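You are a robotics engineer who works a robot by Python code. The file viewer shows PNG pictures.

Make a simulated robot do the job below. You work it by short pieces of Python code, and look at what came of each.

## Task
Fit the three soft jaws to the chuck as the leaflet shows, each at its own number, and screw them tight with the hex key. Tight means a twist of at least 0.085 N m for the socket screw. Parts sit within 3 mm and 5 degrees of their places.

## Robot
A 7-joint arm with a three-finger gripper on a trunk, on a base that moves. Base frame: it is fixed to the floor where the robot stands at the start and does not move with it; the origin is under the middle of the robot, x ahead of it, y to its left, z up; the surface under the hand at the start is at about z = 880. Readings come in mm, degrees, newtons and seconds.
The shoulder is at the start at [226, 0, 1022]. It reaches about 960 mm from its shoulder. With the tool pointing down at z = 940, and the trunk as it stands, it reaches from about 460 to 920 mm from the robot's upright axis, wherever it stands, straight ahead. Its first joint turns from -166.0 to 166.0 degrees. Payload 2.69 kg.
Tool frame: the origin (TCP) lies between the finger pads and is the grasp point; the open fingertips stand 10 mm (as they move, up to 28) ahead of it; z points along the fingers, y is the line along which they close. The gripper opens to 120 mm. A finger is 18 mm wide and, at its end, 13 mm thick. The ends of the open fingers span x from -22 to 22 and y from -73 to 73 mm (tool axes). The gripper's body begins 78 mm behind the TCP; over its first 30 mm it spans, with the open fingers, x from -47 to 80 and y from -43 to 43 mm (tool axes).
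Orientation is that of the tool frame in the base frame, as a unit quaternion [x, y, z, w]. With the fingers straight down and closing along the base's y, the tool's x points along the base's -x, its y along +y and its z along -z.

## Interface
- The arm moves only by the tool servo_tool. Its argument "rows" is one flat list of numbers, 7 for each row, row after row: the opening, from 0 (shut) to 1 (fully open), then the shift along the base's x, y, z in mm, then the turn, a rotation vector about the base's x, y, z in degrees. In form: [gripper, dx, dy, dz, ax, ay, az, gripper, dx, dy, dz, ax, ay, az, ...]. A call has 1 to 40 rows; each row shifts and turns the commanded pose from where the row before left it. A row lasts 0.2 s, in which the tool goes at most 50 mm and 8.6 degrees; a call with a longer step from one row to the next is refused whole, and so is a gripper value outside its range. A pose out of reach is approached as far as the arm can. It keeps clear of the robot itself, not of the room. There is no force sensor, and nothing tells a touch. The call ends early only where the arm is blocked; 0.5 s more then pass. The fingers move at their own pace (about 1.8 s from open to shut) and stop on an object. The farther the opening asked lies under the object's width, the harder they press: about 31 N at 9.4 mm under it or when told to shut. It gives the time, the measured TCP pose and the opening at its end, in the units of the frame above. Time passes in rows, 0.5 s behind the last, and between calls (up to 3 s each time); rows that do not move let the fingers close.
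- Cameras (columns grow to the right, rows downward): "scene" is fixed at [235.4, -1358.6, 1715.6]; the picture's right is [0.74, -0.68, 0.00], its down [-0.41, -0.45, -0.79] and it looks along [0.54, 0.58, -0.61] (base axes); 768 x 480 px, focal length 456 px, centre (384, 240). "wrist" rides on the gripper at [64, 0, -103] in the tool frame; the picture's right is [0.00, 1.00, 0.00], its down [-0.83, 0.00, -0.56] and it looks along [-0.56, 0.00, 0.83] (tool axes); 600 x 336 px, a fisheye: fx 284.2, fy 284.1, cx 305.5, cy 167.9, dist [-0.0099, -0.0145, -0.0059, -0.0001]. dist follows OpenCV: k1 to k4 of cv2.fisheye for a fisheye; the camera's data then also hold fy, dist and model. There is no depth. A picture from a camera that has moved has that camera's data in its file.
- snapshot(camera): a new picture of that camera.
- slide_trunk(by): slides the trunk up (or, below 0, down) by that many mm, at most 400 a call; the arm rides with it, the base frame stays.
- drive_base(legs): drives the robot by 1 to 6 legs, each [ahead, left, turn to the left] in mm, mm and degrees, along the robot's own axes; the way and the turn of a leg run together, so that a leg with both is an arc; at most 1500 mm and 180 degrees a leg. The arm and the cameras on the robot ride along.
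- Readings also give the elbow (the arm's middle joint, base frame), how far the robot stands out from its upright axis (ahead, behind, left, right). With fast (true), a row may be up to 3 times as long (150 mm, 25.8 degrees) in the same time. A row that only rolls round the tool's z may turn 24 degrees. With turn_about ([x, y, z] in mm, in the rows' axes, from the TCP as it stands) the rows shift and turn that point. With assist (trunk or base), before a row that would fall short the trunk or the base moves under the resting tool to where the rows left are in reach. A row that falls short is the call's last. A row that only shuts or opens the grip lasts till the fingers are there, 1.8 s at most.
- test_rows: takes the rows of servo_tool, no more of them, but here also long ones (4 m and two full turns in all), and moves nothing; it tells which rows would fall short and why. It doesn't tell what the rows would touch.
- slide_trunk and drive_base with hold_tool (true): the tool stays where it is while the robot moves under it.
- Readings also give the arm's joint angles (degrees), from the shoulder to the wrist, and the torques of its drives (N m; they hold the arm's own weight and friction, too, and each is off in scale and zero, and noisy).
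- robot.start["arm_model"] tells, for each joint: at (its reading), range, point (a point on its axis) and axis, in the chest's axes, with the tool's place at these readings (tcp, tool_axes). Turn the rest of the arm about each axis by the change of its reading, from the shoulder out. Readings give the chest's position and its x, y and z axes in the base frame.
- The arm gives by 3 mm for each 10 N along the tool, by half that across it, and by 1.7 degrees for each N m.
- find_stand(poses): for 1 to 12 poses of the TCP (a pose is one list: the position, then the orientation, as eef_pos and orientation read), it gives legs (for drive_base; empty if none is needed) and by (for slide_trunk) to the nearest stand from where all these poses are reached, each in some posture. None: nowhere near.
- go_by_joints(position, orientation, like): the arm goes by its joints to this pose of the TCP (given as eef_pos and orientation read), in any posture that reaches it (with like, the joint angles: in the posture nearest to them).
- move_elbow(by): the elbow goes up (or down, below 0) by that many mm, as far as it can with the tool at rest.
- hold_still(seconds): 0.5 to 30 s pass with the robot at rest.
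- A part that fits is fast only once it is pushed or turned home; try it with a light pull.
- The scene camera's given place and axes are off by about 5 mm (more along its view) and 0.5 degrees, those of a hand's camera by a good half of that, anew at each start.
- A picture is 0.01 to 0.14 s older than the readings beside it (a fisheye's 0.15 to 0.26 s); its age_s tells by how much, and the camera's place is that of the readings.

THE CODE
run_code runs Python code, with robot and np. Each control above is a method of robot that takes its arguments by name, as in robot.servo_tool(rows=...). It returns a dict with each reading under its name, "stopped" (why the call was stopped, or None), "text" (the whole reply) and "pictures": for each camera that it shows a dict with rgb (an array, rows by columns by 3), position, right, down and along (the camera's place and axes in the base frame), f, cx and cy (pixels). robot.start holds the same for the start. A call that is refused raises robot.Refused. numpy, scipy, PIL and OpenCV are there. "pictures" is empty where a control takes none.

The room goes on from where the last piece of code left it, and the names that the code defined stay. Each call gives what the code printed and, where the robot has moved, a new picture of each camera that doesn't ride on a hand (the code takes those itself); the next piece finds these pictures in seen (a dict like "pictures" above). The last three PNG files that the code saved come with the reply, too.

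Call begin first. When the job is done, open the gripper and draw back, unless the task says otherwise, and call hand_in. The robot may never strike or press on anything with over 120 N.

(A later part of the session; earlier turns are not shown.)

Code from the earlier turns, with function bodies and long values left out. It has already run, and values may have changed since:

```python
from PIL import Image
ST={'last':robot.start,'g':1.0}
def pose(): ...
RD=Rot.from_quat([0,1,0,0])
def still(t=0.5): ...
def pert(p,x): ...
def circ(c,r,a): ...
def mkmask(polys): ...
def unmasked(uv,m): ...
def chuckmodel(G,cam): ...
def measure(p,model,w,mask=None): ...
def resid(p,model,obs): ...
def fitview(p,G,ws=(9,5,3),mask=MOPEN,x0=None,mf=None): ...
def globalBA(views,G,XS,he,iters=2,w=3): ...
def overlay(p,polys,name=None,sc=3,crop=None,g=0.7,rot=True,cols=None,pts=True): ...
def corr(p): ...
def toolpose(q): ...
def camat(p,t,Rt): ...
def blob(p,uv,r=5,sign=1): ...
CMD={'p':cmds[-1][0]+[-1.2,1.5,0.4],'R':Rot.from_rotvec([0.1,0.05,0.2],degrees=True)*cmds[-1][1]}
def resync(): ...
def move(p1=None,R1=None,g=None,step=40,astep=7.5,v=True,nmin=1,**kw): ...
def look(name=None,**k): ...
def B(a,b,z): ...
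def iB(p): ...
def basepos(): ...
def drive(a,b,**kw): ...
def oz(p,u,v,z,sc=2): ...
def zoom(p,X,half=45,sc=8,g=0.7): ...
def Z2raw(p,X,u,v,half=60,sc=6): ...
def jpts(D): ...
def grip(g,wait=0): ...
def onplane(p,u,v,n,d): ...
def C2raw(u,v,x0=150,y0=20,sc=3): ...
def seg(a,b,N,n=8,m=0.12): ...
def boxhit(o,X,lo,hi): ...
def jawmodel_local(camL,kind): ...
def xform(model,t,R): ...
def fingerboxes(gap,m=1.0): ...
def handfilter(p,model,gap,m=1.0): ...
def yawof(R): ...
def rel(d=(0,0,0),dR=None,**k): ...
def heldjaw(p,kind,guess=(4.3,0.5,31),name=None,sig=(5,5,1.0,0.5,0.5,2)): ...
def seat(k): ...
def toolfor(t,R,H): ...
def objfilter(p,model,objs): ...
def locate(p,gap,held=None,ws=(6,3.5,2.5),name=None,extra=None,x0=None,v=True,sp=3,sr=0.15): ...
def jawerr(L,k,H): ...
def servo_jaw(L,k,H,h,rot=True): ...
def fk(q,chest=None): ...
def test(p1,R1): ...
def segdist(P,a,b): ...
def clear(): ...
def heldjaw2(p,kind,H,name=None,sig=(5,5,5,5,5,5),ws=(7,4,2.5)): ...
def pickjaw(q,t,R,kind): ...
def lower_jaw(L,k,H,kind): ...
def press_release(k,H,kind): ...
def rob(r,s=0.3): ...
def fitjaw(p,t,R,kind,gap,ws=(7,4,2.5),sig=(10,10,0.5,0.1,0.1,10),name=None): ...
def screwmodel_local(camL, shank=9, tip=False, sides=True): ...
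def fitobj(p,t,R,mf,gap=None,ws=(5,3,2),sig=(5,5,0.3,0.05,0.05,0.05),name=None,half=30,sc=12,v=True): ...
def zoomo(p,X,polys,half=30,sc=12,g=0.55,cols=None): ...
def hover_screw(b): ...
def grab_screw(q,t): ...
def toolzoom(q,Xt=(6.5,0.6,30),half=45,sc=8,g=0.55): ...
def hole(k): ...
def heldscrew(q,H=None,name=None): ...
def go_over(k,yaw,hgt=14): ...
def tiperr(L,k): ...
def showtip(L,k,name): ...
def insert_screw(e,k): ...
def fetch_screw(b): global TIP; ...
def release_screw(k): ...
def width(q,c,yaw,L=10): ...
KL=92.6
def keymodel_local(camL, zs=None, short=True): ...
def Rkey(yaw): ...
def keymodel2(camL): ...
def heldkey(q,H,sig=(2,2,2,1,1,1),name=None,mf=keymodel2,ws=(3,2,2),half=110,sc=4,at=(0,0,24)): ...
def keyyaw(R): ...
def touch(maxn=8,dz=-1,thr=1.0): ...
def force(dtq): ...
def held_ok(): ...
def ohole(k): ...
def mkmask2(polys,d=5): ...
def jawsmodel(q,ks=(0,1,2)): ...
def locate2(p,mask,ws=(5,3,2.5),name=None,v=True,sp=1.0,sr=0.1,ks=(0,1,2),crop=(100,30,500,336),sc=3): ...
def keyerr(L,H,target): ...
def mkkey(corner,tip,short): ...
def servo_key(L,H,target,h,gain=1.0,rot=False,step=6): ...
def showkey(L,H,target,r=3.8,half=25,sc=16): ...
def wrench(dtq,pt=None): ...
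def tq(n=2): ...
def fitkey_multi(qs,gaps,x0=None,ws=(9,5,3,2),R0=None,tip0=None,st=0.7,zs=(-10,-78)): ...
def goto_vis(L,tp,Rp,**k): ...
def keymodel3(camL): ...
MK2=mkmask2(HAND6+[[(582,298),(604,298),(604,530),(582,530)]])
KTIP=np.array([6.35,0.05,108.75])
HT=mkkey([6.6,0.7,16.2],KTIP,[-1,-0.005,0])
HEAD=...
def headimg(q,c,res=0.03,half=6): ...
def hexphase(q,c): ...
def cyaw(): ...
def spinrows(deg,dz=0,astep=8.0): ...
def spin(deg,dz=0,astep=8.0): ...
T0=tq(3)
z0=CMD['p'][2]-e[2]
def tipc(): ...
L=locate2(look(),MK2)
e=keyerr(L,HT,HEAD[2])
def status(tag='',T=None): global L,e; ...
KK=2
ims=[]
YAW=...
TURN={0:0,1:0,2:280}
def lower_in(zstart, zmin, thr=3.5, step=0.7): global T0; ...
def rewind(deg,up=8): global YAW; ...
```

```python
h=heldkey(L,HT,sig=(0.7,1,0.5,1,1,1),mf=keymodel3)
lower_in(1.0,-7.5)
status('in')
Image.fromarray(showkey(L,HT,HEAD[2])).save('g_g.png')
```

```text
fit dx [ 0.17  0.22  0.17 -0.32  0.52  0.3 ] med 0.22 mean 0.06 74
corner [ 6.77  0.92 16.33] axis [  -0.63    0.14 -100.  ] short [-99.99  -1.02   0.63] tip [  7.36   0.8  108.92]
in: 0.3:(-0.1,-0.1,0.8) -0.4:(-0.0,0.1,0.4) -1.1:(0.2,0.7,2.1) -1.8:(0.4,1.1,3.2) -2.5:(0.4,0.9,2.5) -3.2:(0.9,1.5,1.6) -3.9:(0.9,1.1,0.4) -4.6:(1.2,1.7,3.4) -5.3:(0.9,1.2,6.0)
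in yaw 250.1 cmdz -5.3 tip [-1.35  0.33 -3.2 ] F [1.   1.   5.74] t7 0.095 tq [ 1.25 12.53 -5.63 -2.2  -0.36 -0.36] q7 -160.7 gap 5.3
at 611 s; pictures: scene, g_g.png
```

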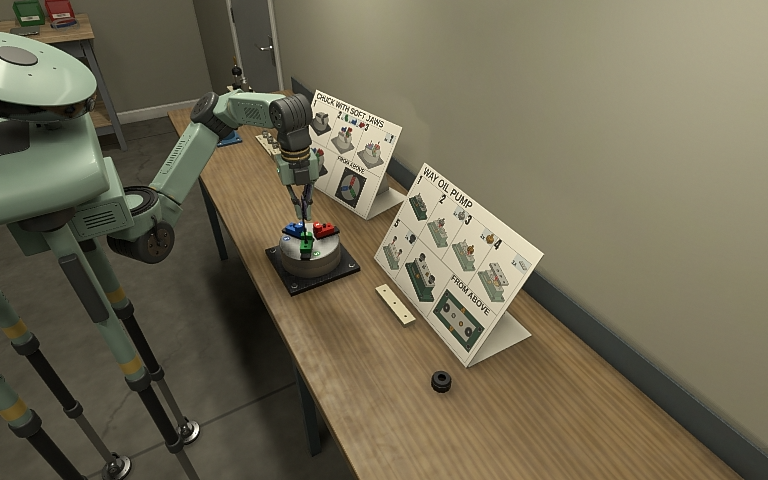

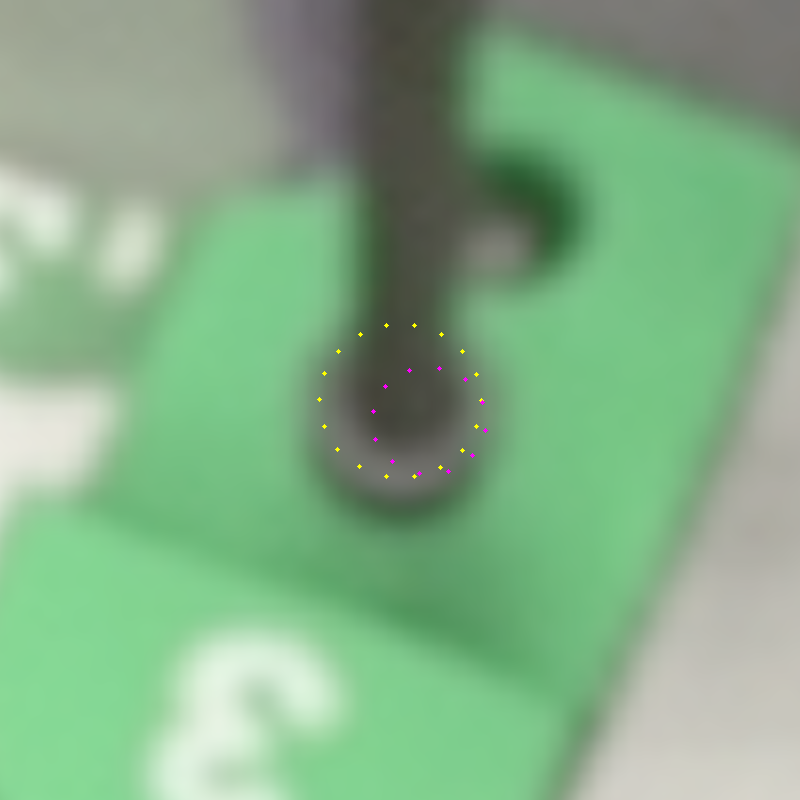

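```python
LOG=[]
def sweep(yend,step=12,lim=0.06,pitch=1.0,fz=4.0,v=True):
    global YAW
    base=[]; out=[]
    while YAW-yend>0.5:
        d=min(step,YAW-yend)
        r=spin(-d,-pitch*d/360,astep=6); YAW-=d; TURN[KK]+=d
        t=np.array(r['joint torques']); f=wrench(t-T0,tipc()); t7=t[6]-T7
        out.append((YAW,t7,*f)); LOG.append((KK,TURN[KK],YAW,CMD['p'][2]-z0,t7,*f)); held_ok()
        if abs(t7)>lim:
            t=tq(2); 
            if abs(t[6]-T7)>lim*0.8: print('TWIST',t[6]-T7); break
        if np.hypot(*f[:2])>4.5: print('SIDE'); break
    if v: print(' '.join('%.0f:%.2f(%.1f,%.1f,%.1f)'%o for o in out))
    return YAW-yend<=0.5
T7=0.095
rel([0.3,0.3,0.3],v=False)
print(sweep(-62), TURN); status()
```

```text
238:-0.01(-0.2,0.3,5.8) 226:0.04(-0.3,0.5,3.3) 214:0.01(-0.1,-0.2,2.9) 202:0.01(-0.6,-0.3,3.1) 190:0.05(-0.6,0.8,2.8) 178:0.01(-0.5,0.1,3.4) 166:-0.01(-0.2,0.3,3.1) 154:0.04(0.5,0.2,3.4) 142:0.07(-0.8,1.3,4.0) 130:0.01(-0.1,1.0,3.5) 118:0.05(-0.5,1.4,4.0) 106:0.07(0.1,1.0,3.6) 94:0.04(-0.0,1.2,4.1) 82:-0.01(0.6,0.1,3.5) 70:0.05(0.1,0.9,3.8) 58:0.04(0.2,0.8,3.0) 46:0.04(-0.1,0.6,3.6) 34:-0.01(0.3,0.6,3.7) 22:0.05(-0.1,0.0,3.9) 10:0.01(0.7,-0.4,3.8) -2:0.04(0.6,-0.1,4.0) -14:-0.01(-0.6,-0.1,0.1) -26:0.02(-0.6,0.8,-0.4) -38:-0.01(-0.8,0.3,2.5) -50:-0.01(-0.7,0.7,-0.2) -62:0.04(-0.4,1.6,2.4)
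True {0: 0, 1: 0, 2: 592}
 yaw -61.9 cmdz -5.87 tip [-0.72 -0.44 -4.18] F [-0.56  1.19  2.03] t7 0.075 tq [ 0.75 14.68 -6.63 -1.7   0.29 -0.42] q7 146.0 gap 5.3
at 635 s; pictures: scene
```

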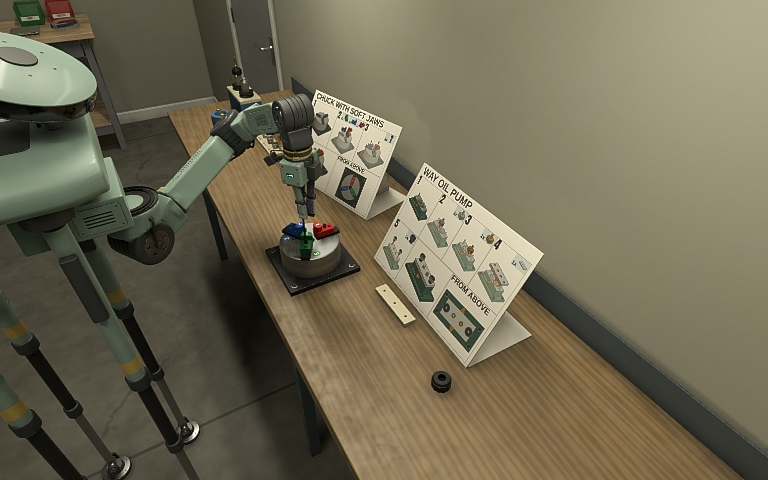

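```python
rewind(300,up=7.5)
status('free')
lower_in(0.2,-8.5)
status('in'); a=showkey(L,HT,HEAD[2],sc=10)
Image.fromarray(a).save('g_h.png')
```

```text
free yaw 240.6 cmdz 1.63 tip [-0.48  0.1   2.57] F [-0.09  0.05  0.44] t7 0.12 tq [ 0.64 13.4  -6.91 -3.47  0.    0.01] q7 -150.4 gap 5.3
in: -0.5:(0.0,0.1,0.1) -1.2:(0.0,0.2,0.1) -1.9:(-0.1,0.1,0.4) -2.6:(-0.1,0.1,0.7) -3.3:(-0.2,0.1,0.3) -4.0:(-0.5,0.5,0.2) -4.7:(-0.4,0.4,1.2) -5.4:(-0.2,0.3,0.1) -6.1:(-0.2,0.1,2.5) -6.8:(-0.0,0.1,3.2) -7.5:(0.1,0.1,5.9)
in yaw 240.6 cmdz -7.5 tip [-0.19 -0.01 -4.21] F [ 0.19 -0.03  5.35] t7 0.095 tq [ 0.72 12.46 -5.4  -2.26 -0.07  0.  ] q7 -150.5 gap 5.3
at 657 s; pictures: scene, g_h.png
```

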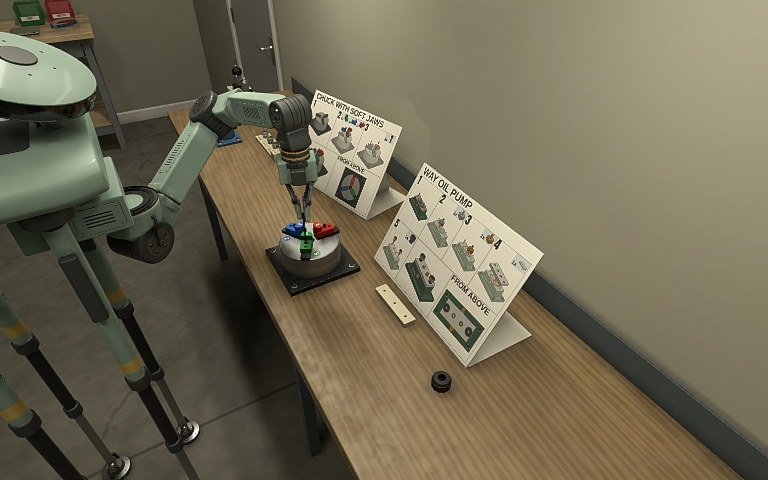

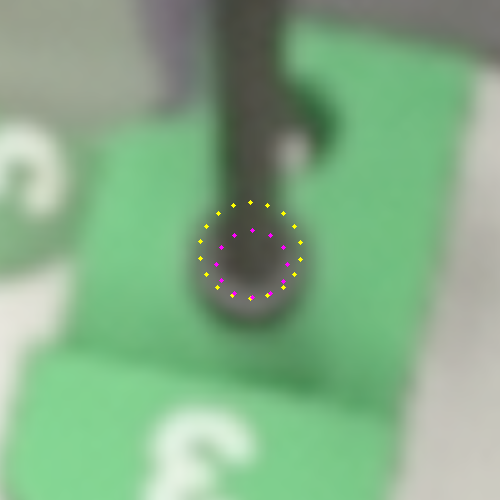

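```python
rel([0,0,0.4],v=False)
print(sweep(-62,lim=0.07), TURN); status()
```

```text
229:0.01(-0.5,0.7,5.5) 217:-0.06(-1.0,-0.3,4.9) 205:-0.01(-1.1,-0.3,5.4) 193:-0.01(-1.0,-0.4,4.0) 181:0.07(-1.1,0.1,5.1) 169:-0.06(-0.4,0.0,4.5) 157:0.05(-1.3,-0.0,3.6) 145:-0.01(-0.5,-0.4,2.6) 133:-0.04(-1.1,0.6,3.0) 121:0.05(-0.5,0.7,5.3) 109:0.01(-0.0,0.9,3.9) 97:-0.02(0.2,1.1,3.9) 85:0.04(0.1,0.6,3.8) 73:0.05(-0.0,0.7,3.3) 61:-0.06(-0.5,0.7,2.6) 49:0.04(0.6,0.4,3.3) 37:-0.01(-0.0,-0.0,2.3) 25:0.02(-0.3,0.4,3.1) 13:0.04(-0.5,0.3,3.4) 1:0.01(-0.4,0.5,3.4) -11:-0.04(-0.6,-0.1,3.1) -23:0.01(-0.8,0.4,2.4) -35:0.01(-1.0,0.4,2.6) -47:0.04(-0.6,0.8,3.0) -59:-0.04(-0.2,-0.6,2.5) -62:-0.04(-0.2,0.2,3.0)
True {0: 0, 1: 0, 2: 894.6}
 yaw -62.0 cmdz -7.94 tip [-0.35 -0.52 -5.08] F [ 0.49 -0.54  3.44] t7 0.105 tq [ 0.61 13.96 -5.95 -1.37 -0.08  0.14] q7 146.8 gap 5.3
at 679 s; pictures: scene
```

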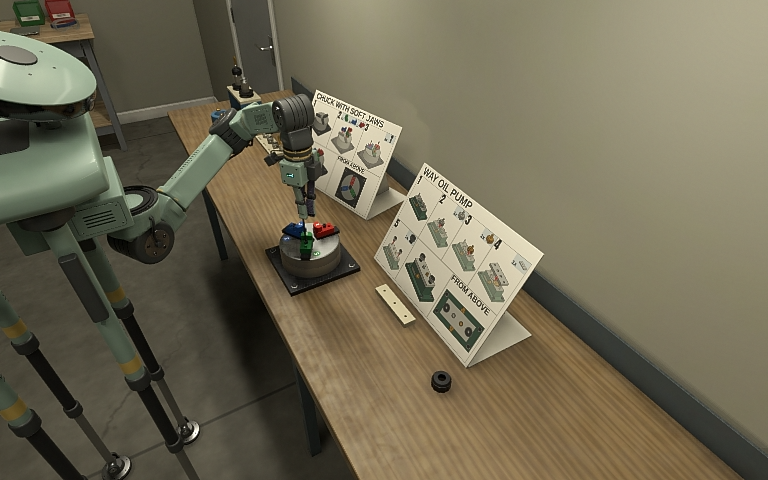

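```python
rewind(300,up=7.5)
status('free'); a=showkey(L,HT,HEAD[2],sc=10)
lower_in(-2.5,-10)
f,t=status('in'); b=showkey(L,HT,HEAD[2],sc=10)
Image.fromarray(np.hstack([a,b])).save('g_i.png')
if e[2]<-4.2:
    print(sweep(-62,step=9,lim=0.07), TURN); status()
```

```text
free yaw 240.5 cmdz -0.44 tip [ 0.95 -0.08  1.27] F [0.04 0.1  0.09] t7 0.12 tq [ 0.67 13.53 -6.99 -3.27 -0.01 -0.01] q7 -150.9 gap 5.3
in: -3.2:(-0.1,0.1,0.3) -3.9:(-0.1,-0.1,2.6) -4.6:(0.0,-0.3,2.7) -5.3:(-0.3,-0.7,5.8)
in yaw 240.5 cmdz -5.3 tip [ 0.69 -0.11 -1.49] F [-0.   -0.57  5.39] t7 0.09 tq [ 0.41 12.77 -5.25 -2.13 -0.04  0.17] q7 -151.0 gap 5.3
at 695 s; pictures: scene, g_i.png
```

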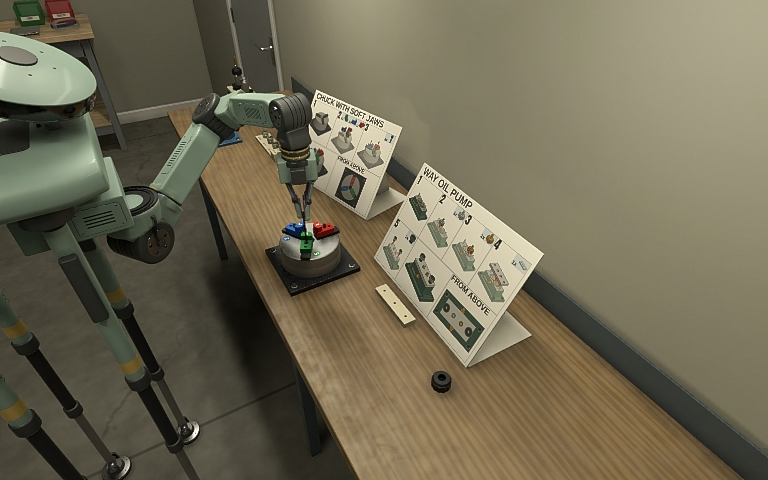

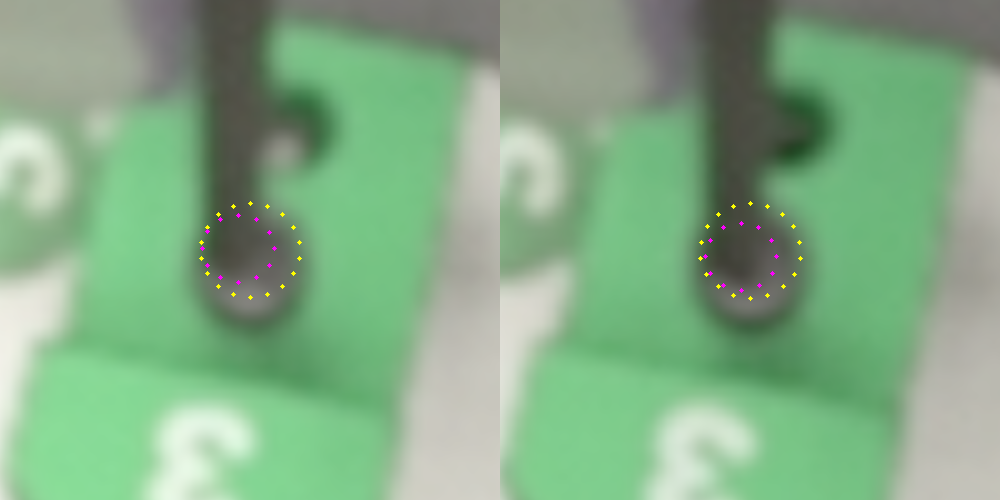

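```python
def centre(h=None,tol=0.35,n=4):
    global L,e
    for i in range(n):
        L=locate2(look(),MK2,v=False); tt,Rt=L['tool']; e=tt+Rt.apply(KTIP)-HEAD[KK]; print('  err',iB(e))
        if np.hypot(*e[:2])<tol or i==n-1: break
        rel([-0.8*e[0],-0.8*e[1],0 if h is None else h-e[2]],step=3,v=False)
    return e
rel([0,0,3.0],step=3,v=False)
centre()
a=showkey(L,HT,HEAD[2],sc=10)
lower_in(-2.5,-12)
f,t=status('in'); b=showkey(L,HT,HEAD[2],sc=10)
Image.fromarray(np.hstack([a,b])).save('g_j.png')
```

```text
err [ 0.69  0.15 -0.27]
  err [ 0.67  0.15 -0.27]
  err [-0.68 -0.24 -0.31]
  err [-0.18  0.66 -0.45]
in: -3.2:(-0.1,0.1,0.2) -3.9:(0.0,-0.0,-0.3) -4.6:(-0.3,-0.2,0.4) -5.3:(-0.5,-0.5,0.5) -6.0:(-0.5,-0.2,0.8) -6.7:(-0.3,-0.4,-0.4) -7.4:(-0.3,-0.1,1.5) -8.1:(-0.1,0.0,3.1) -8.8:(0.0,-0.2,2.8) -9.5:(0.2,0.0,5.6)
in yaw 240.5 cmdz -9.5 tip [-0.48  0.18 -5.13] F [ 0.21 -0.11  4.68] t7 0.065 tq [ 0.66 12.63 -5.51 -2.27 -0.1   0.01] q7 -151.2 gap 5.3
at 710 s; pictures: scene, g_j.png
```

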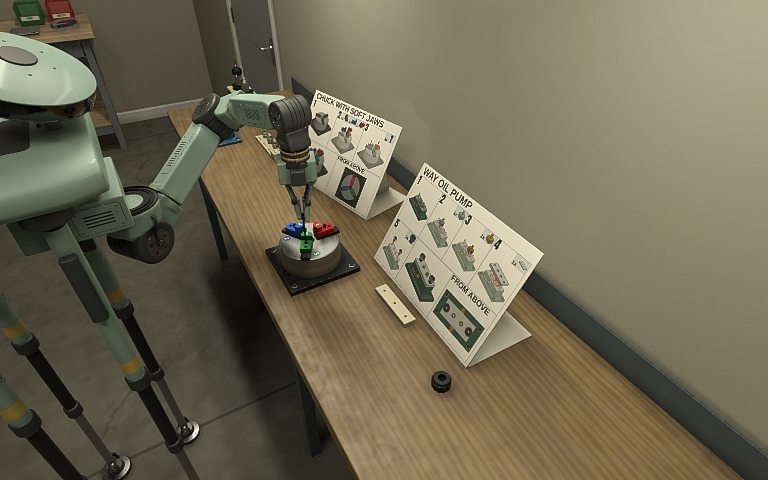

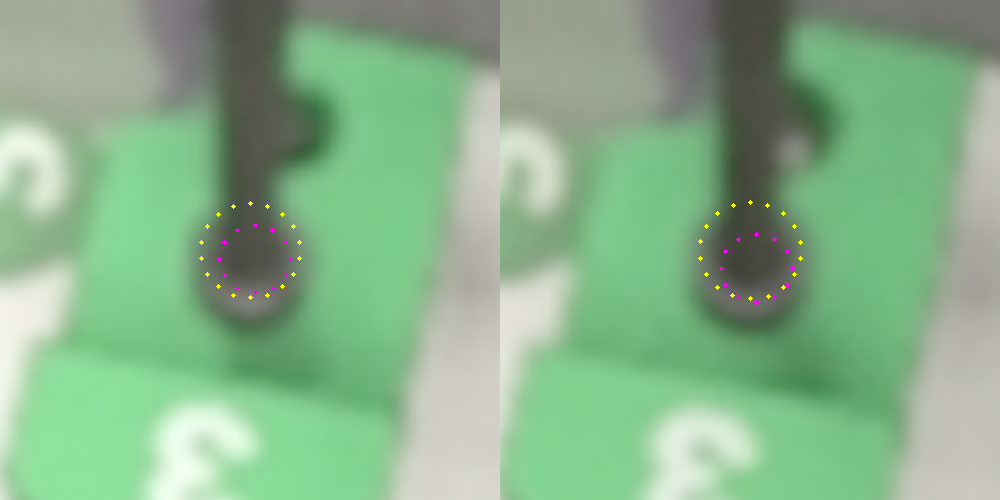

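```python
rel([0,0,0.3],v=False)
print(sweep(-62,step=9,lim=0.07), TURN); status()
```

```text
232:0.02(-1.2,-0.7,5.1) 222:0.05(-0.5,0.2,5.1) 214:0.04(-0.2,0.1,4.4) 204:-0.04(-0.2,-0.1,4.9) 196:0.02(-0.9,-0.0,4.5) 186:0.04(-1.1,0.4,4.9) 178:-0.01(-0.0,0.4,4.3) 168:-0.02(-0.4,-0.4,4.5) 160:0.05(-0.7,-0.2,5.2) 150:0.05(-1.0,0.9,5.2) 142:-0.04(-1.4,0.8,4.5) 132:0.05(-0.3,1.1,4.8) 124:-0.01(-0.2,1.2,4.4) 114:0.02(0.1,0.7,5.2) 106:-0.01(-0.3,0.9,4.2) 96:-0.01(-0.1,1.0,4.9) 88:0.02(-0.6,-0.1,4.5) 78:-0.02(0.1,1.2,5.6) 70:0.07(0.5,-0.3,4.7) 60:0.01(0.3,0.6,4.8) 52:-0.04(-0.2,0.6,1.5) 42:0.02(0.5,-0.2,4.7) 34:0.05(-0.8,-0.6,4.4) 24:0.07(0.2,-0.6,2.0) 16:0.04(-0.8,-0.0,1.6) 6:-0.02(-0.3,0.2,1.8) -2:-0.04(0.7,-0.1,2.4) -12:0.05(0.6,0.7,2.8) -20:0.07(-0.5,0.1,2.5) -30:0.05(-0.5,0.4,3.0) -38:0.02(-0.5,0.2,2.9) -48:0.05(-0.2,0.2,2.7) -56:0.05(-0.5,0.4,1.3) -62:-0.01(-0.6,0.4,2.9)
True {0: 0, 1: 0, 2: 1197.1}
 yaw -62.0 cmdz -10.04 tip [-0.14 -0.23 -6.04] F [-0.66  0.46  2.75] t7 0.115 tq [ 0.65 14.36 -6.   -1.9   0.28 -0.18] q7 147.6 gap 5.3
at 737 s; pictures: scene
```

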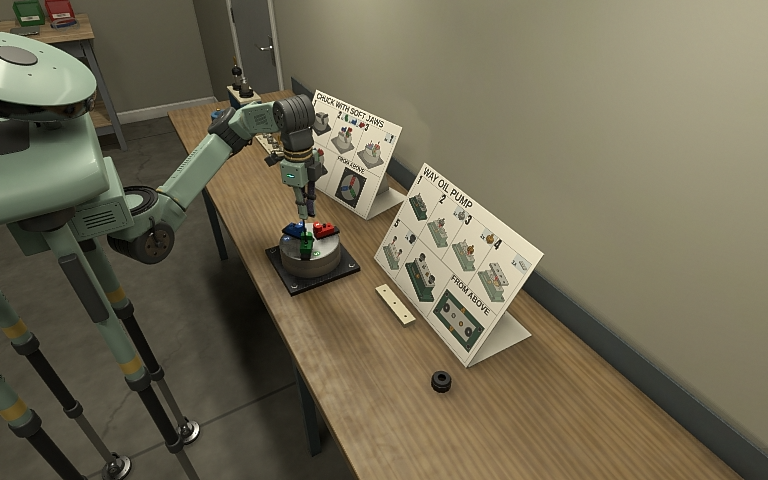

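```python
def vis():
    global L,e
    L=locate2(look(),MK2,v=False); tt,Rt=L['tool']; e=tt+Rt.apply(KTIP)-HEAD[KK]; return e
def insert(zb,tries=4):
    # zb: expected tip height (rel. HEAD) on the socket floor
    global T0
    for k in range(tries):
        for i in range(3):
            vis(); print('  err',iB(e))
            dz=zb+5.0-e[2]
            if (np.hypot(*e[:2])<0.5 and abs(dz)<1.2) or i==2: break
            # go by way of a higher point so that small shifts are really made
            rel([-0.9*e[0],-0.9*e[1],dz+2],step=4,v=False); rel([0,0,-2],step=2,v=False)
        zc=CMD['p'][2]-z0
        lower_in(zc,zc+(zb-e[2])-4,step=0.8)
        f,t=status('in')
        if e[2]<zb+1.3: return True
        rel([0,0,4],step=3,v=False)
    return False
rewind(300,up=7.0)
ok=insert(-6.0); print(ok)
Image.fromarray(showkey(L,HT,HEAD[2],sc=10)).save('g_k.png')
if ok:
    rel([0,0,0.3],v=False); print(sweep(-62,step=8,lim=0.075), TURN); status()
```

```text
err [ 0.56  0.14 -0.13]
  err [ 0.56  0.18 -1.22]
  err [-1.   -0.32 -0.86]
in: -4.5:(-0.0,0.1,0.2) -5.3:(0.1,0.1,0.3) -6.1:(0.2,0.1,-0.0) -6.9:(0.7,0.5,1.1) -7.7:(0.6,0.6,2.5) -8.5:(0.3,0.2,0.9) -9.3:(0.2,0.1,0.0) -10.1:(0.1,0.2,3.0) -10.9:(0.3,0.1,5.5)
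in yaw 240.5 cmdz -10.89 tip [-0.49  0.23 -6.14] F [ 0.34 -0.05  5.43] t7 0.095 tq [ 0.81 12.43 -5.31 -2.16 -0.12 -0.01] q7 -150.5 gap 5.3
True
TWIST 0.08499999999999999
232:-0.01(0.1,-0.0,5.0) 224:-0.01(-0.0,-0.3,4.6) 216:0.01(0.5,0.3,5.3) 208:0.01(-0.2,0.5,4.9) 200:0.01(0.2,0.1,4.8) 192:0.01(1.1,0.3,5.6) 184:0.01(0.5,0.2,4.3) 176:-0.01(-0.2,-0.4,4.2) 168:-0.04(-0.7,0.4,4.2) 160:0.02(-0.4,1.2,4.9) 152:0.01(-0.3,1.1,5.2) 144:0.05(-0.2,1.2,5.4) 136:0.05(-0.7,1.9,6.3) 128:0.02(-0.1,1.1,5.3) 120:0.01(0.0,1.1,5.5) 112:0.04(0.0,1.1,5.1) 104:0.01(0.6,0.8,3.8) 96:0.02(0.7,0.4,4.9) 88:0.02(0.7,0.7,3.7) 80:0.02(-0.3,1.0,3.2) 72:0.05(0.6,0.3,3.7) 64:0.01(0.7,0.3,3.4) 56:0.07(0.7,0.3,3.1) 48:0.05(-0.0,0.9,3.6) 40:-0.01(0.2,0.5,3.0) 32:-0.01(0.9,1.0,2.8) 24:-0.06(0.4,0.3,3.0) 16:0.04(0.2,0.2,3.8) 8:0.01(0.4,0.2,3.3) 0:0.05(0.8,-0.4,2.5) -8:0.08(0.8,-0.1,3.0) -16:0.11(0.9,-0.6,3.3)
False {0: 0, 1: 0, 2: 1453.1}
 yaw -15.5 cmdz -11.3 tip [-1.25 -1.38 -7.08] F [ 0.52 -0.38  3.11] t7 0.14 tq [ 0.66 14.13 -5.95 -1.53 -0.09  0.09] q7 102.3 gap 5.3
at 788 s; pictures: scene, g_k.png
```

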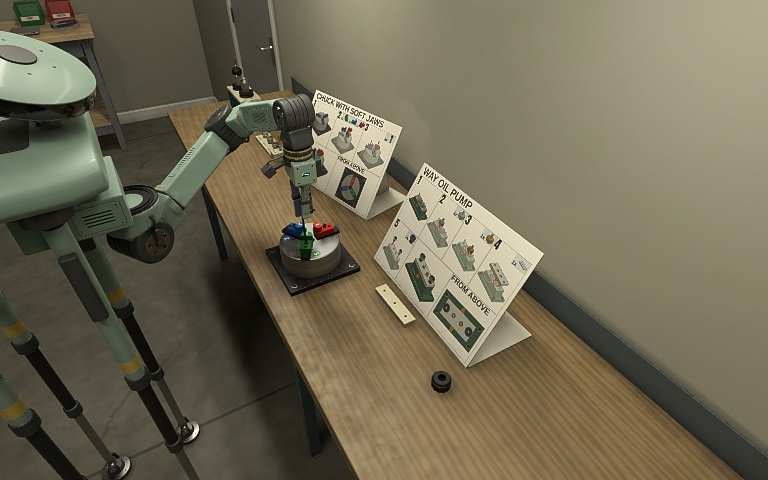

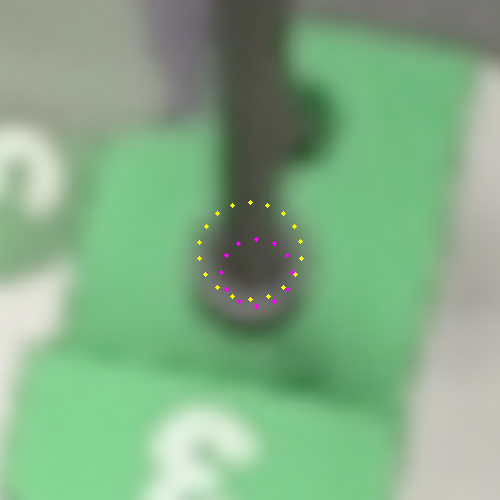

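```python
def t7s(n=8):
    a=np.array([still(0.5)['joint torques'][6] for i in range(n)]); return a
def snug(target=0.17,step=4,nmax=10,n=6):
    global YAW
    for i in range(nmax):
        if YAW-step<-68: print('end of sweep'); return False
        r=spin(-step,0,astep=2); YAW-=step; TURN[KK]+=step; a=t7s(n); held_ok()
        print('yaw',round(YAW,1),'meas',round(yawof(pose()[1]*RD.inv()),1),'first',round(r['joint torques'][6]-T7,2),'t7',np.round(a-T7,2),'mean',round(a.mean()-T7,3),'gap',ST['last']['finger_gap'])
        if a.mean()-T7>target: return True
    return False
a=t7s(10); print(a-T7,a.mean()-T7)
snug(nmax=3)
```

```text
[ 0.05 -0.01  0.05  0.05  0.01  0.05  0.02  0.01  0.01  0.02] 0.027000000000000024
yaw -19.5 meas -20.4 first 0.1 t7 [ 0.05  0.02  0.05  0.04 -0.02 -0.01] mean 0.023 gap 5.3
yaw -23.5 meas -24.4 first 0.1 t7 [0.1  0.05 0.05 0.05 0.01 0.04] mean 0.047 gap 5.3
yaw -27.5 meas -28.2 first 0.08 t7 [0.05 0.05 0.02 0.02 0.02 0.05] mean 0.033 gap 5.3
at 805 s; pictures: scene
```

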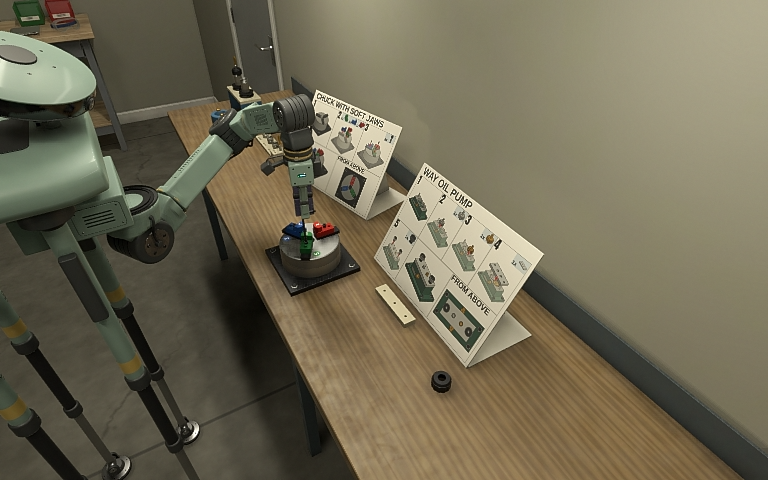

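```python
snug(nmax=9,n=4)
status()
h=heldkey(L,HT,sig=(0.7,1,0.5,1,1,3),mf=keymodel3,name='g_l.png')
```

```text
yaw -31.5 meas -32.0 first 0.14 t7 [0.08 0.06 0.06 0.05] mean 0.065 gap 5.3
yaw -35.5 meas -36.4 first 0.1 t7 [0.14 0.11 0.11 0.08] mean 0.105 gap 5.3
yaw -39.5 meas -40.0 first 0.17 t7 [0.06 0.08 0.06 0.08] mean 0.072 gap 5.3
yaw -43.5 meas -44.1 first 0.17 t7 [0.1  0.08 0.08 0.08] mean 0.083 gap 5.3
yaw -47.5 meas -48.2 first 0.18 t7 [0.14 0.12 0.12 0.14] mean 0.13 gap 5.3
yaw -51.5 meas -51.7 first 0.12 t7 [0.16 0.11 0.11 0.1 ] mean 0.115 gap 5.3
yaw -55.5 meas -55.9 first 0.14 t7 [0.19 0.12 0.14 0.08] mean 0.132 gap 5.3
yaw -59.5 meas -60.0 first 0.15 t7 [0.16 0.16 0.14 0.14] mean 0.15 gap 5.3
yaw -63.5 meas -64.0 first 0.2 t7 [0.16 0.18 0.12 0.14] mean 0.148 gap 5.3
 yaw -63.5 cmdz -11.3 tip [-1.28 -0.65 -6.84] F [1.24 0.21 2.53] t7 0.185 tq [ 1.18 14.52 -6.22 -1.08 -0.28 -0.17] q7 146.9 gap 5.3
fit dx [-0.28  0.15 -0.13 -0.79  1.41 -0.08] med 0.25 mean 0.08 75
corner [ 6.32  0.85 16.02] axis [ -2.19  -0.67 -99.97] short [-99.98  -0.34   2.2 ] tip [  8.35   1.47 108.6 ]
at 831 s; pictures: scene, g_l.png
```

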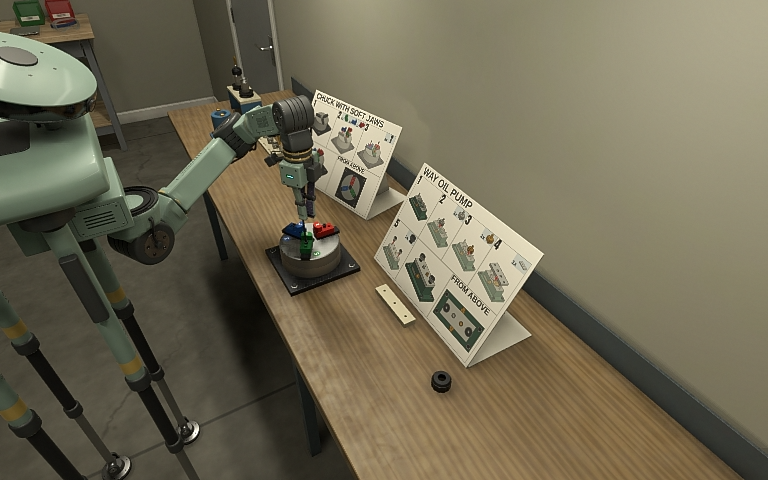

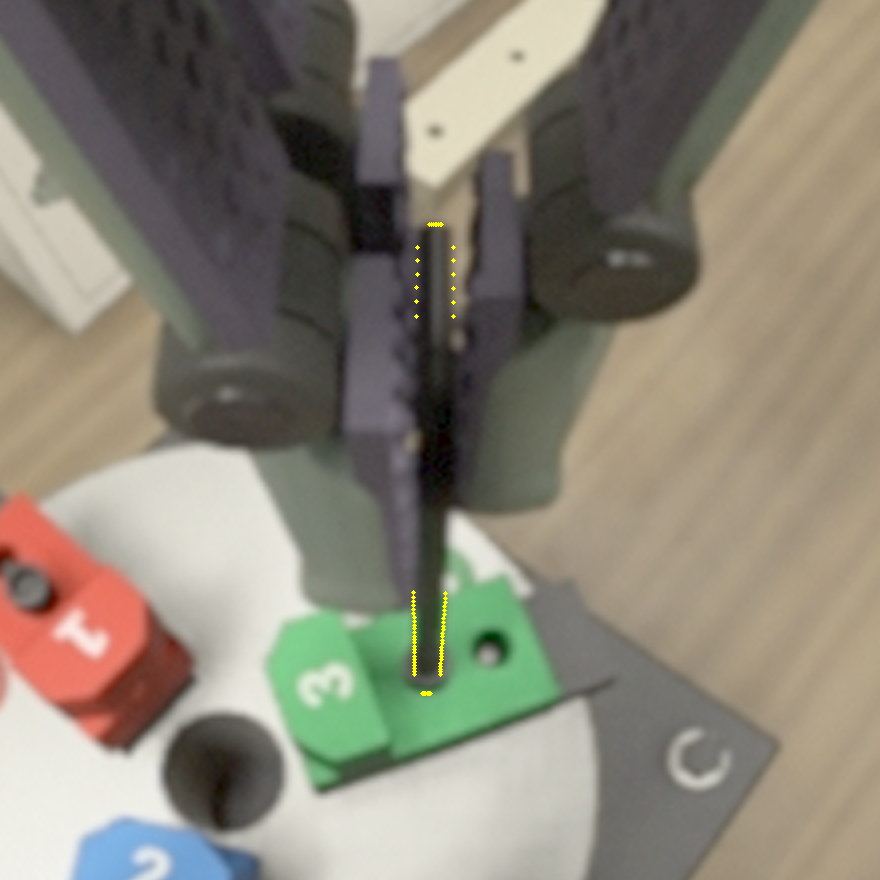

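```python
spin(2.0); YAW+=2.0
a=t7s(4); print('t7 eased',a.mean()-T7)
rel([0,0,8],step=2,v=False); held_ok(); rel([0,0,32],step=6,v=False); held_ok()
a=t7s(8); print('t7 free',a.mean()-T7)
DONE={2:dict(turn=TURN[2],t7=0.15)}
status('free')
print(ST['last']['joint angles'], iB(tipc()), iB(HEAD[1]), iB(HEAD[0]))
clear()
# reach test: go over to blue, then turn back through the whole sweep
for k in (1,0):
    d=HEAD[k]-HEAD[2]
    rows=[[0,*d,0,0,0]]
    rr,_,_=spinrows(312,0,12); rows+=rr+[[0,0,0,-36,0,0,0]]
    print(k,robot.test_rows(rows=[float(x) for r in rows for x in r]))
```

```text
t7 eased 0.01999999999999999
t7 free 0.0
free yaw -61.5 cmdz 28.7 tip [-1.24 -1.13 31.96] F [ 0.21 -0.14 -0.5 ] t7 0.095 tq [ 0.7  15.04 -6.87 -2.32 -0.01  0.03] q7 147.9 gap 5.3
[-30.2, 115.0, 56.9, 98.7, 57.1, 115.2, 147.9] [ 813.44 -385.4  1020.84] [ 814.37 -304.27  992.45] [ 883.71 -344.4   992.35]
elbow [ 745.72  -80.44 1196.85] wrist [ 818.66 -391.   1367.36] dist upper/fore/hand [385, 385, 389, 271]
1 {'stopped': None, 'text': 'every row is in reach', 'every row is in reach': '', 'pictures': {}}
0 {'stopped': None, 'text': 'every row is in reach', 'every row is in reach': '', 'pictures': {}}
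at 841 s; pictures: scene
```

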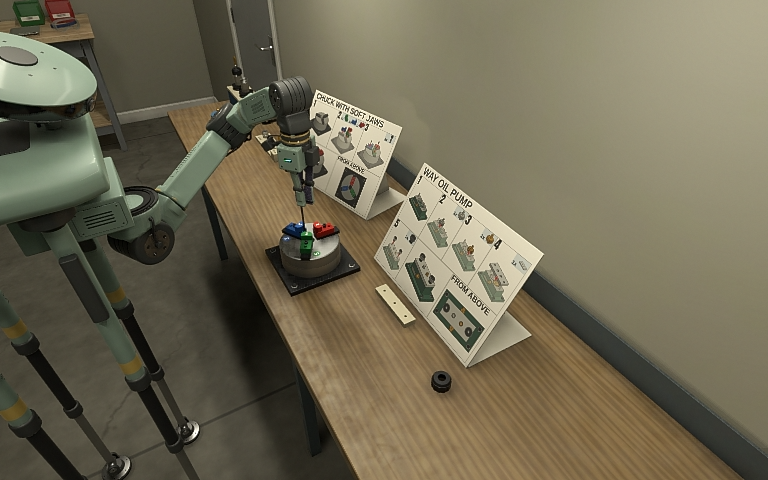

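```python
KTIP=np.array([6.3,0.6,108.75]); HT0=HT; HT=(HT[0]+KTIP-(HT[0]+HT[1].apply([0,0,-KL])),HT[1])
rel(HEAD[1]-HEAD[2],step=12,v=False); held_ok(); KK=1
spin(300,0,astep=8.4); YAW+=300; held_ok()
print(YAW,ST['last']['joint angles'])
rr,_,_=spinrows(16.5,0,8); print(robot.test_rows(rows=[float(x) for r in rr for x in r])['text'])
vis(); print(iB(e))
rel([-e[0],-e[1],8-e[2]],step=6,v=False)
vis(); print(iB(e),ST['last']['joint angles'])
Image.fromarray(showkey(L,HT,HEAD[KK])).save('b_a.png')
```

```text
238.5 [-50.6, 122.8, 58.3, 104.1, 48.5, 107.4, -138.2]
every row is in reach
[ 0.01  0.14 32.12]
[0.25 0.39 7.79] [-51.3, 121.2, 59.8, 107.5, 49.8, 104.9, -138.7]
at 853 s; pictures: scene, b_a.png
```

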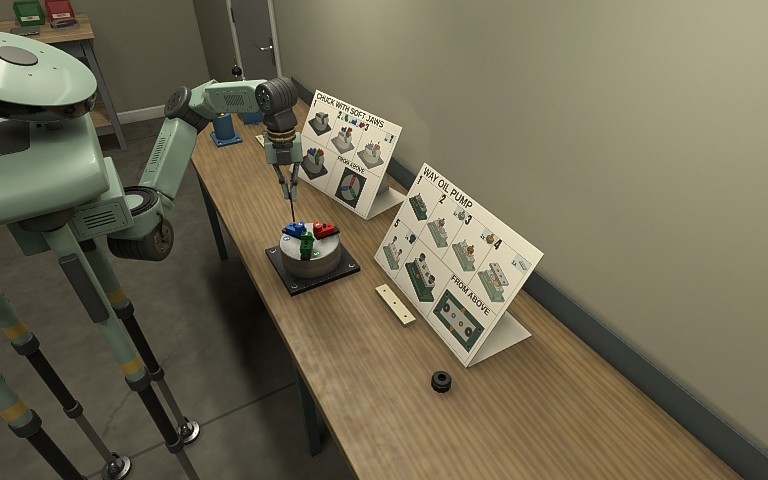

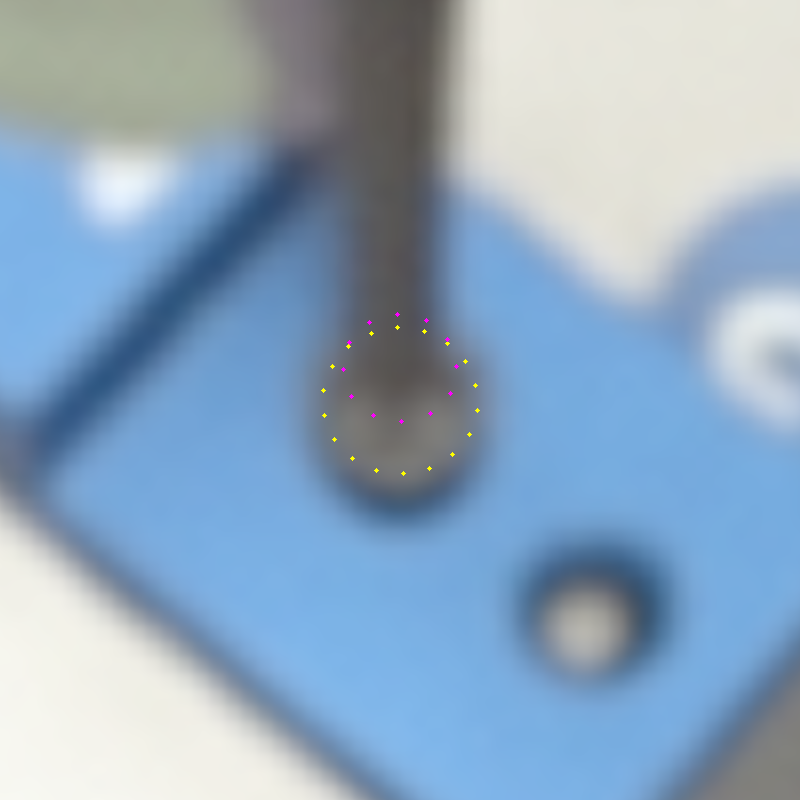

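```python
spin(16.5); YAW+=16.5
vis(); z0=CMD['p'][2]-e[2]
ok=insert(-2.2,tries=1); print(ok)
Image.fromarray(showkey(L,HT,HEAD[KK])).save('b_b.png')
```

```text
err [-0.18 -0.32  7.7 ]
  err [-0.16 -0.36  2.47]
in: 2.1:(-0.1,0.0,0.5) 1.3:(0.1,-0.1,-0.2) 0.5:(-0.0,-0.0,0.1) -0.3:(-0.0,0.0,-0.0) -1.1:(-0.0,0.3,0.2) -1.9:(0.2,0.1,-0.5) -2.7:(0.1,0.0,-0.4) -3.5:(0.1,-0.0,1.6) -4.3:(-0.2,-0.7,2.8) -5.1:(0.1,-0.2,5.7)
in yaw 255.0 cmdz -5.13 tip [-0.04  0.04 -3.53] F [ 0.23 -0.3   5.37] t7 0.085 tq [ 0.71 11.89 -5.   -2.37 -0.07  0.07] q7 -155.5 gap 5.3
True
at 867 s; pictures: scene, b_b.png
```

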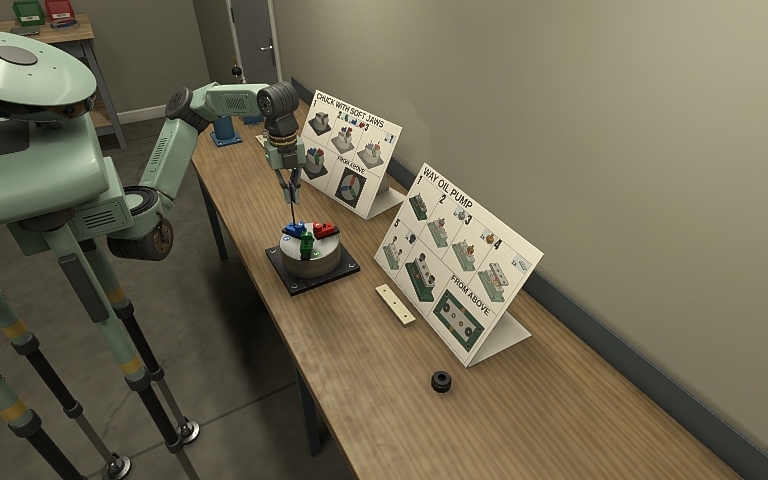

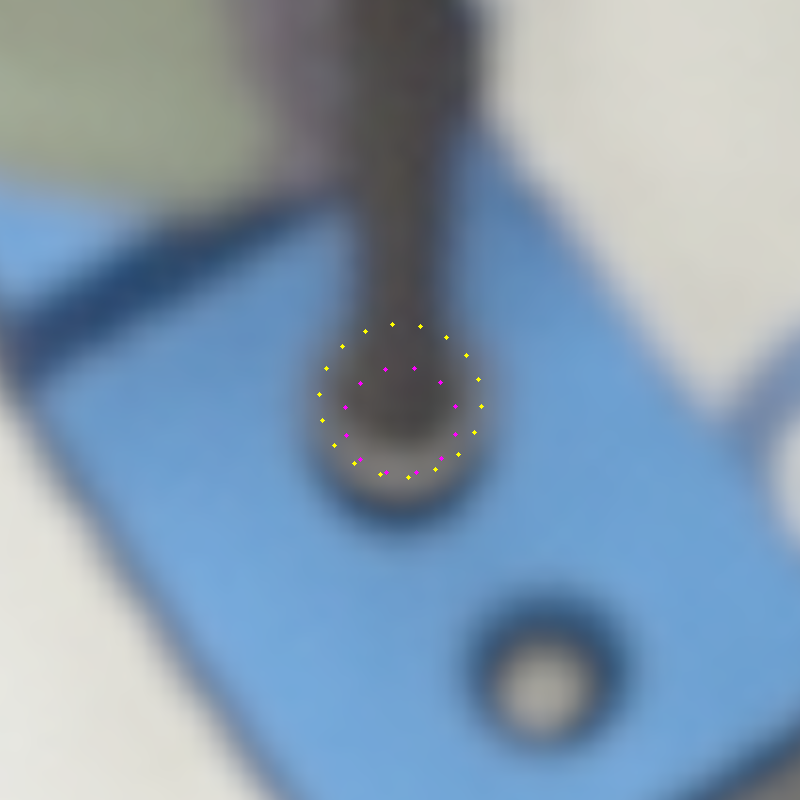

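```python
rel([0,0,0.3],v=False); print(sweep(-50,step=20,lim=0.085), TURN); status()
rewind(300,up=7.0)
ok=insert(-4.35,tries=2); print(ok)
Image.fromarray(showkey(L,HT,HEAD[KK],sc=10)).save('b_c.png')
```

```text
235:0.02(-0.3,-0.6,2.8) 215:0.01(-0.9,-0.5,5.0) 195:0.02(-0.9,-0.1,5.3) 175:0.02(-0.5,-1.0,1.9) 155:0.05(-0.7,-0.6,3.3) 135:0.05(-0.3,0.0,3.5) 115:0.02(1.0,-0.1,2.9) 95:0.05(0.2,-1.1,2.9) 75:0.02(0.7,-0.3,3.9) 55:-0.01(-0.6,-0.2,3.2) 35:0.02(-0.7,0.5,2.2) 15:-0.01(0.7,-0.3,3.1) -5:-0.04(0.2,-0.8,2.6) -25:0.01(0.4,-0.5,1.6) -45:0.01(-0.3,0.6,1.8) -50:0.01(0.2,-0.8,2.1)
True {0: 0, 1: 305.0, 2: 1501.1}
 yaw -50.0 cmdz -5.68 tip [-0.49 -0.33 -4.5 ] F [ 0.41 -0.66  2.  ] t7 0.105 tq [ 0.6  14.08 -5.85 -1.8  -0.05  0.17] q7 142.9 gap 5.3
  err [0.46 0.83 2.04]
  err [-0.43  0.01  0.26]
in: -0.9:(0.1,-0.1,-0.0) -1.7:(-0.0,0.1,0.7) -2.5:(0.5,0.2,0.8) -3.3:(0.6,0.1,0.4) -4.1:(0.3,0.1,1.8) -4.9:(0.2,0.0,1.7) -5.7:(0.3,-0.0,1.1) -6.5:(0.3,0.0,3.4) -7.3:(0.3,0.0,5.8)
in yaw 252.5 cmdz -7.27 tip [-0.22  0.12 -4.43] F [ 0.43 -0.07  5.44] t7 0.095 tq [ 0.8  11.91 -5.14 -2.39 -0.12  0.03] q7 -153.4 gap 5.3
True
at 907 s; pictures: scene, b_c.png
```

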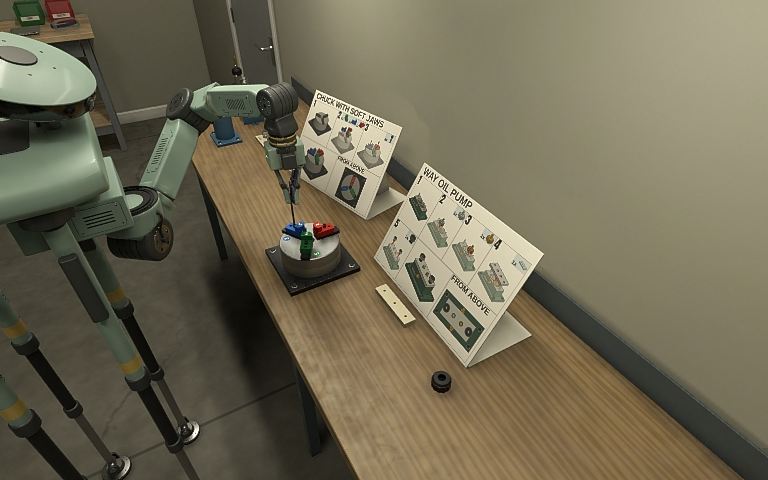

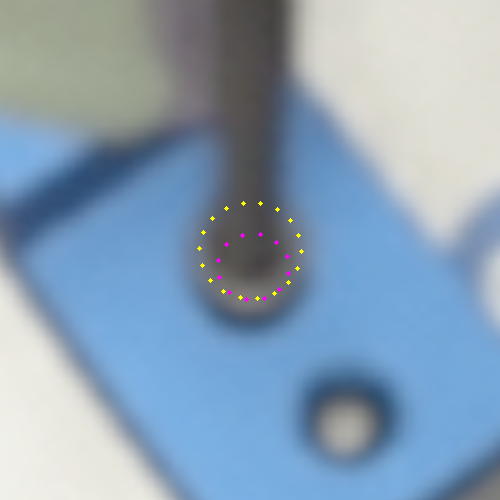

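```python
zb=e[2]
for n in range(2):
    rel([0,0,0.3],v=False); fin=sweep(-52,step=16,lim=0.08); print(fin,TURN); status()
    if not fin: break
    rewind(300,up=7.0); zb-=0.88
    ok=insert(zb,tries=2); print(ok)
    if not ok: break
    zb=e[2]
Image.fromarray(showkey(L,HT,HEAD[KK],sc=10)).save('b_d.png')
```

```text
236:0.04(1.5,-0.4,5.3) 220:-0.01(-0.4,0.2,4.6) 204:0.04(0.4,0.2,5.1) 188:0.05(0.6,-0.2,5.1) 172:0.01(-0.8,-0.2,5.4) 156:0.02(-0.4,-0.1,5.9) 140:-0.04(-1.1,0.3,4.8) 124:0.01(0.7,0.1,5.7) 108:-0.01(-0.6,1.0,4.8) 92:0.01(0.4,1.3,5.4) 76:-0.02(0.5,0.8,5.4) 60:0.01(-0.3,0.4,3.2) 44:0.02(-0.2,0.2,2.5) 28:0.02(0.0,0.5,2.4) 12:0.01(0.2,-0.4,1.8) -4:0.01(0.2,-0.2,3.1) -20:0.04(0.2,-0.2,2.7) -36:0.01(0.3,-0.5,2.4) -52:0.01(1.0,0.6,2.9)
True {0: 0, 1: 609.0, 2: 1501.1}
 yaw -51.5 cmdz -7.81 tip [-1.13 -0.64 -5.53] F [0.95 0.62 3.14] t7 0.105 tq [ 1.   13.66 -5.89 -1.82 -0.22 -0.25] q7 145.1 gap 5.3
  err [-0.79  0.4   0.01]
  err [ 0.05 -0.14  0.45]
in: -1.9:(-0.2,0.1,0.7) -2.7:(-0.1,0.1,0.3) -3.5:(-0.0,0.1,-0.0) -4.3:(-0.0,0.6,0.4) -5.1:(-0.3,0.9,1.6) -5.9:(-0.1,0.5,1.0) -6.7:(-0.1,0.4,1.8) -7.5:(0.8,1.1,3.0) -8.3:(1.0,1.1,2.8) -9.1:(0.7,0.8,6.1)
in yaw 251.0 cmdz -9.14 tip [-0.39  0.41 -5.48] F [0.75 0.7  5.47] t7 0.085 tq [ 1.1  11.61 -5.23 -2.44 -0.32 -0.22] q7 -151.0 gap 5.3
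True
235:0.04(0.5,1.3,5.6) 219:0.04(0.9,0.5,4.8) 203:0.02(-0.0,-0.6,4.7) 187:0.07(-0.2,0.8,4.6) 171:0.02(-1.0,0.1,4.9) 155:0.05(-0.5,0.3,5.0) 139:0.04(-0.4,0.2,5.7) 123:-0.04(-0.0,0.0,4.5) 107:-0.01(-0.8,0.8,4.7) 91:0.01(-0.5,1.7,2.9) 75:0.01(-0.1,0.9,5.6) 59:-0.06(-0.1,0.5,4.8) 43:0.01(-0.3,0.6,4.8) 27:-0.01(-0.7,0.6,1.7) 11:-0.02(-0.7,0.5,2.2) -5:0.05(-0.7,0.4,2.5) -21:0.01(-0.9,0.6,2.4) -37:0.02(-0.6,0.3,2.6) -52:0.04(-0.0,0.5,2.9)
True {0: 0, 1: 912.0, 2: 1501.1}
 yaw -52.0 cmdz -9.68 tip [-0.68 -0.71 -6.49] F [0.26 0.49 2.42] t7 0.1 tq [ 0.96 13.69 -6.   -2.02 -0.04 -0.2 ] q7 145.4 gap 5.3
  err [-0.75  0.18 -0.81]
  err [ 0.08 -0.36 -1.06]
in: -4.0:(-0.1,0.1,0.3) -4.8:(-0.1,0.1,0.4) -5.6:(0.0,0.0,-0.1) -6.4:(-0.3,0.5,1.1) -7.2:(-0.2,0.5,2.1) -8.0:(-0.1,0.3,1.3) -8.8:(-0.0,0.2,1.9) -9.6:(0.1,0.2,3.2) -10.4:(0.2,0.1,5.6)
in yaw 250.5 cmdz -10.43 tip [-0.24  0.01 -6.49] F [0.34 0.04 5.44] t7 0.085 tq [ 0.8  11.72 -5.02 -2.47 -0.14 -0.01] q7 -150.5 gap 5.3
True
at 990 s; pictures: scene, b_d.png
```

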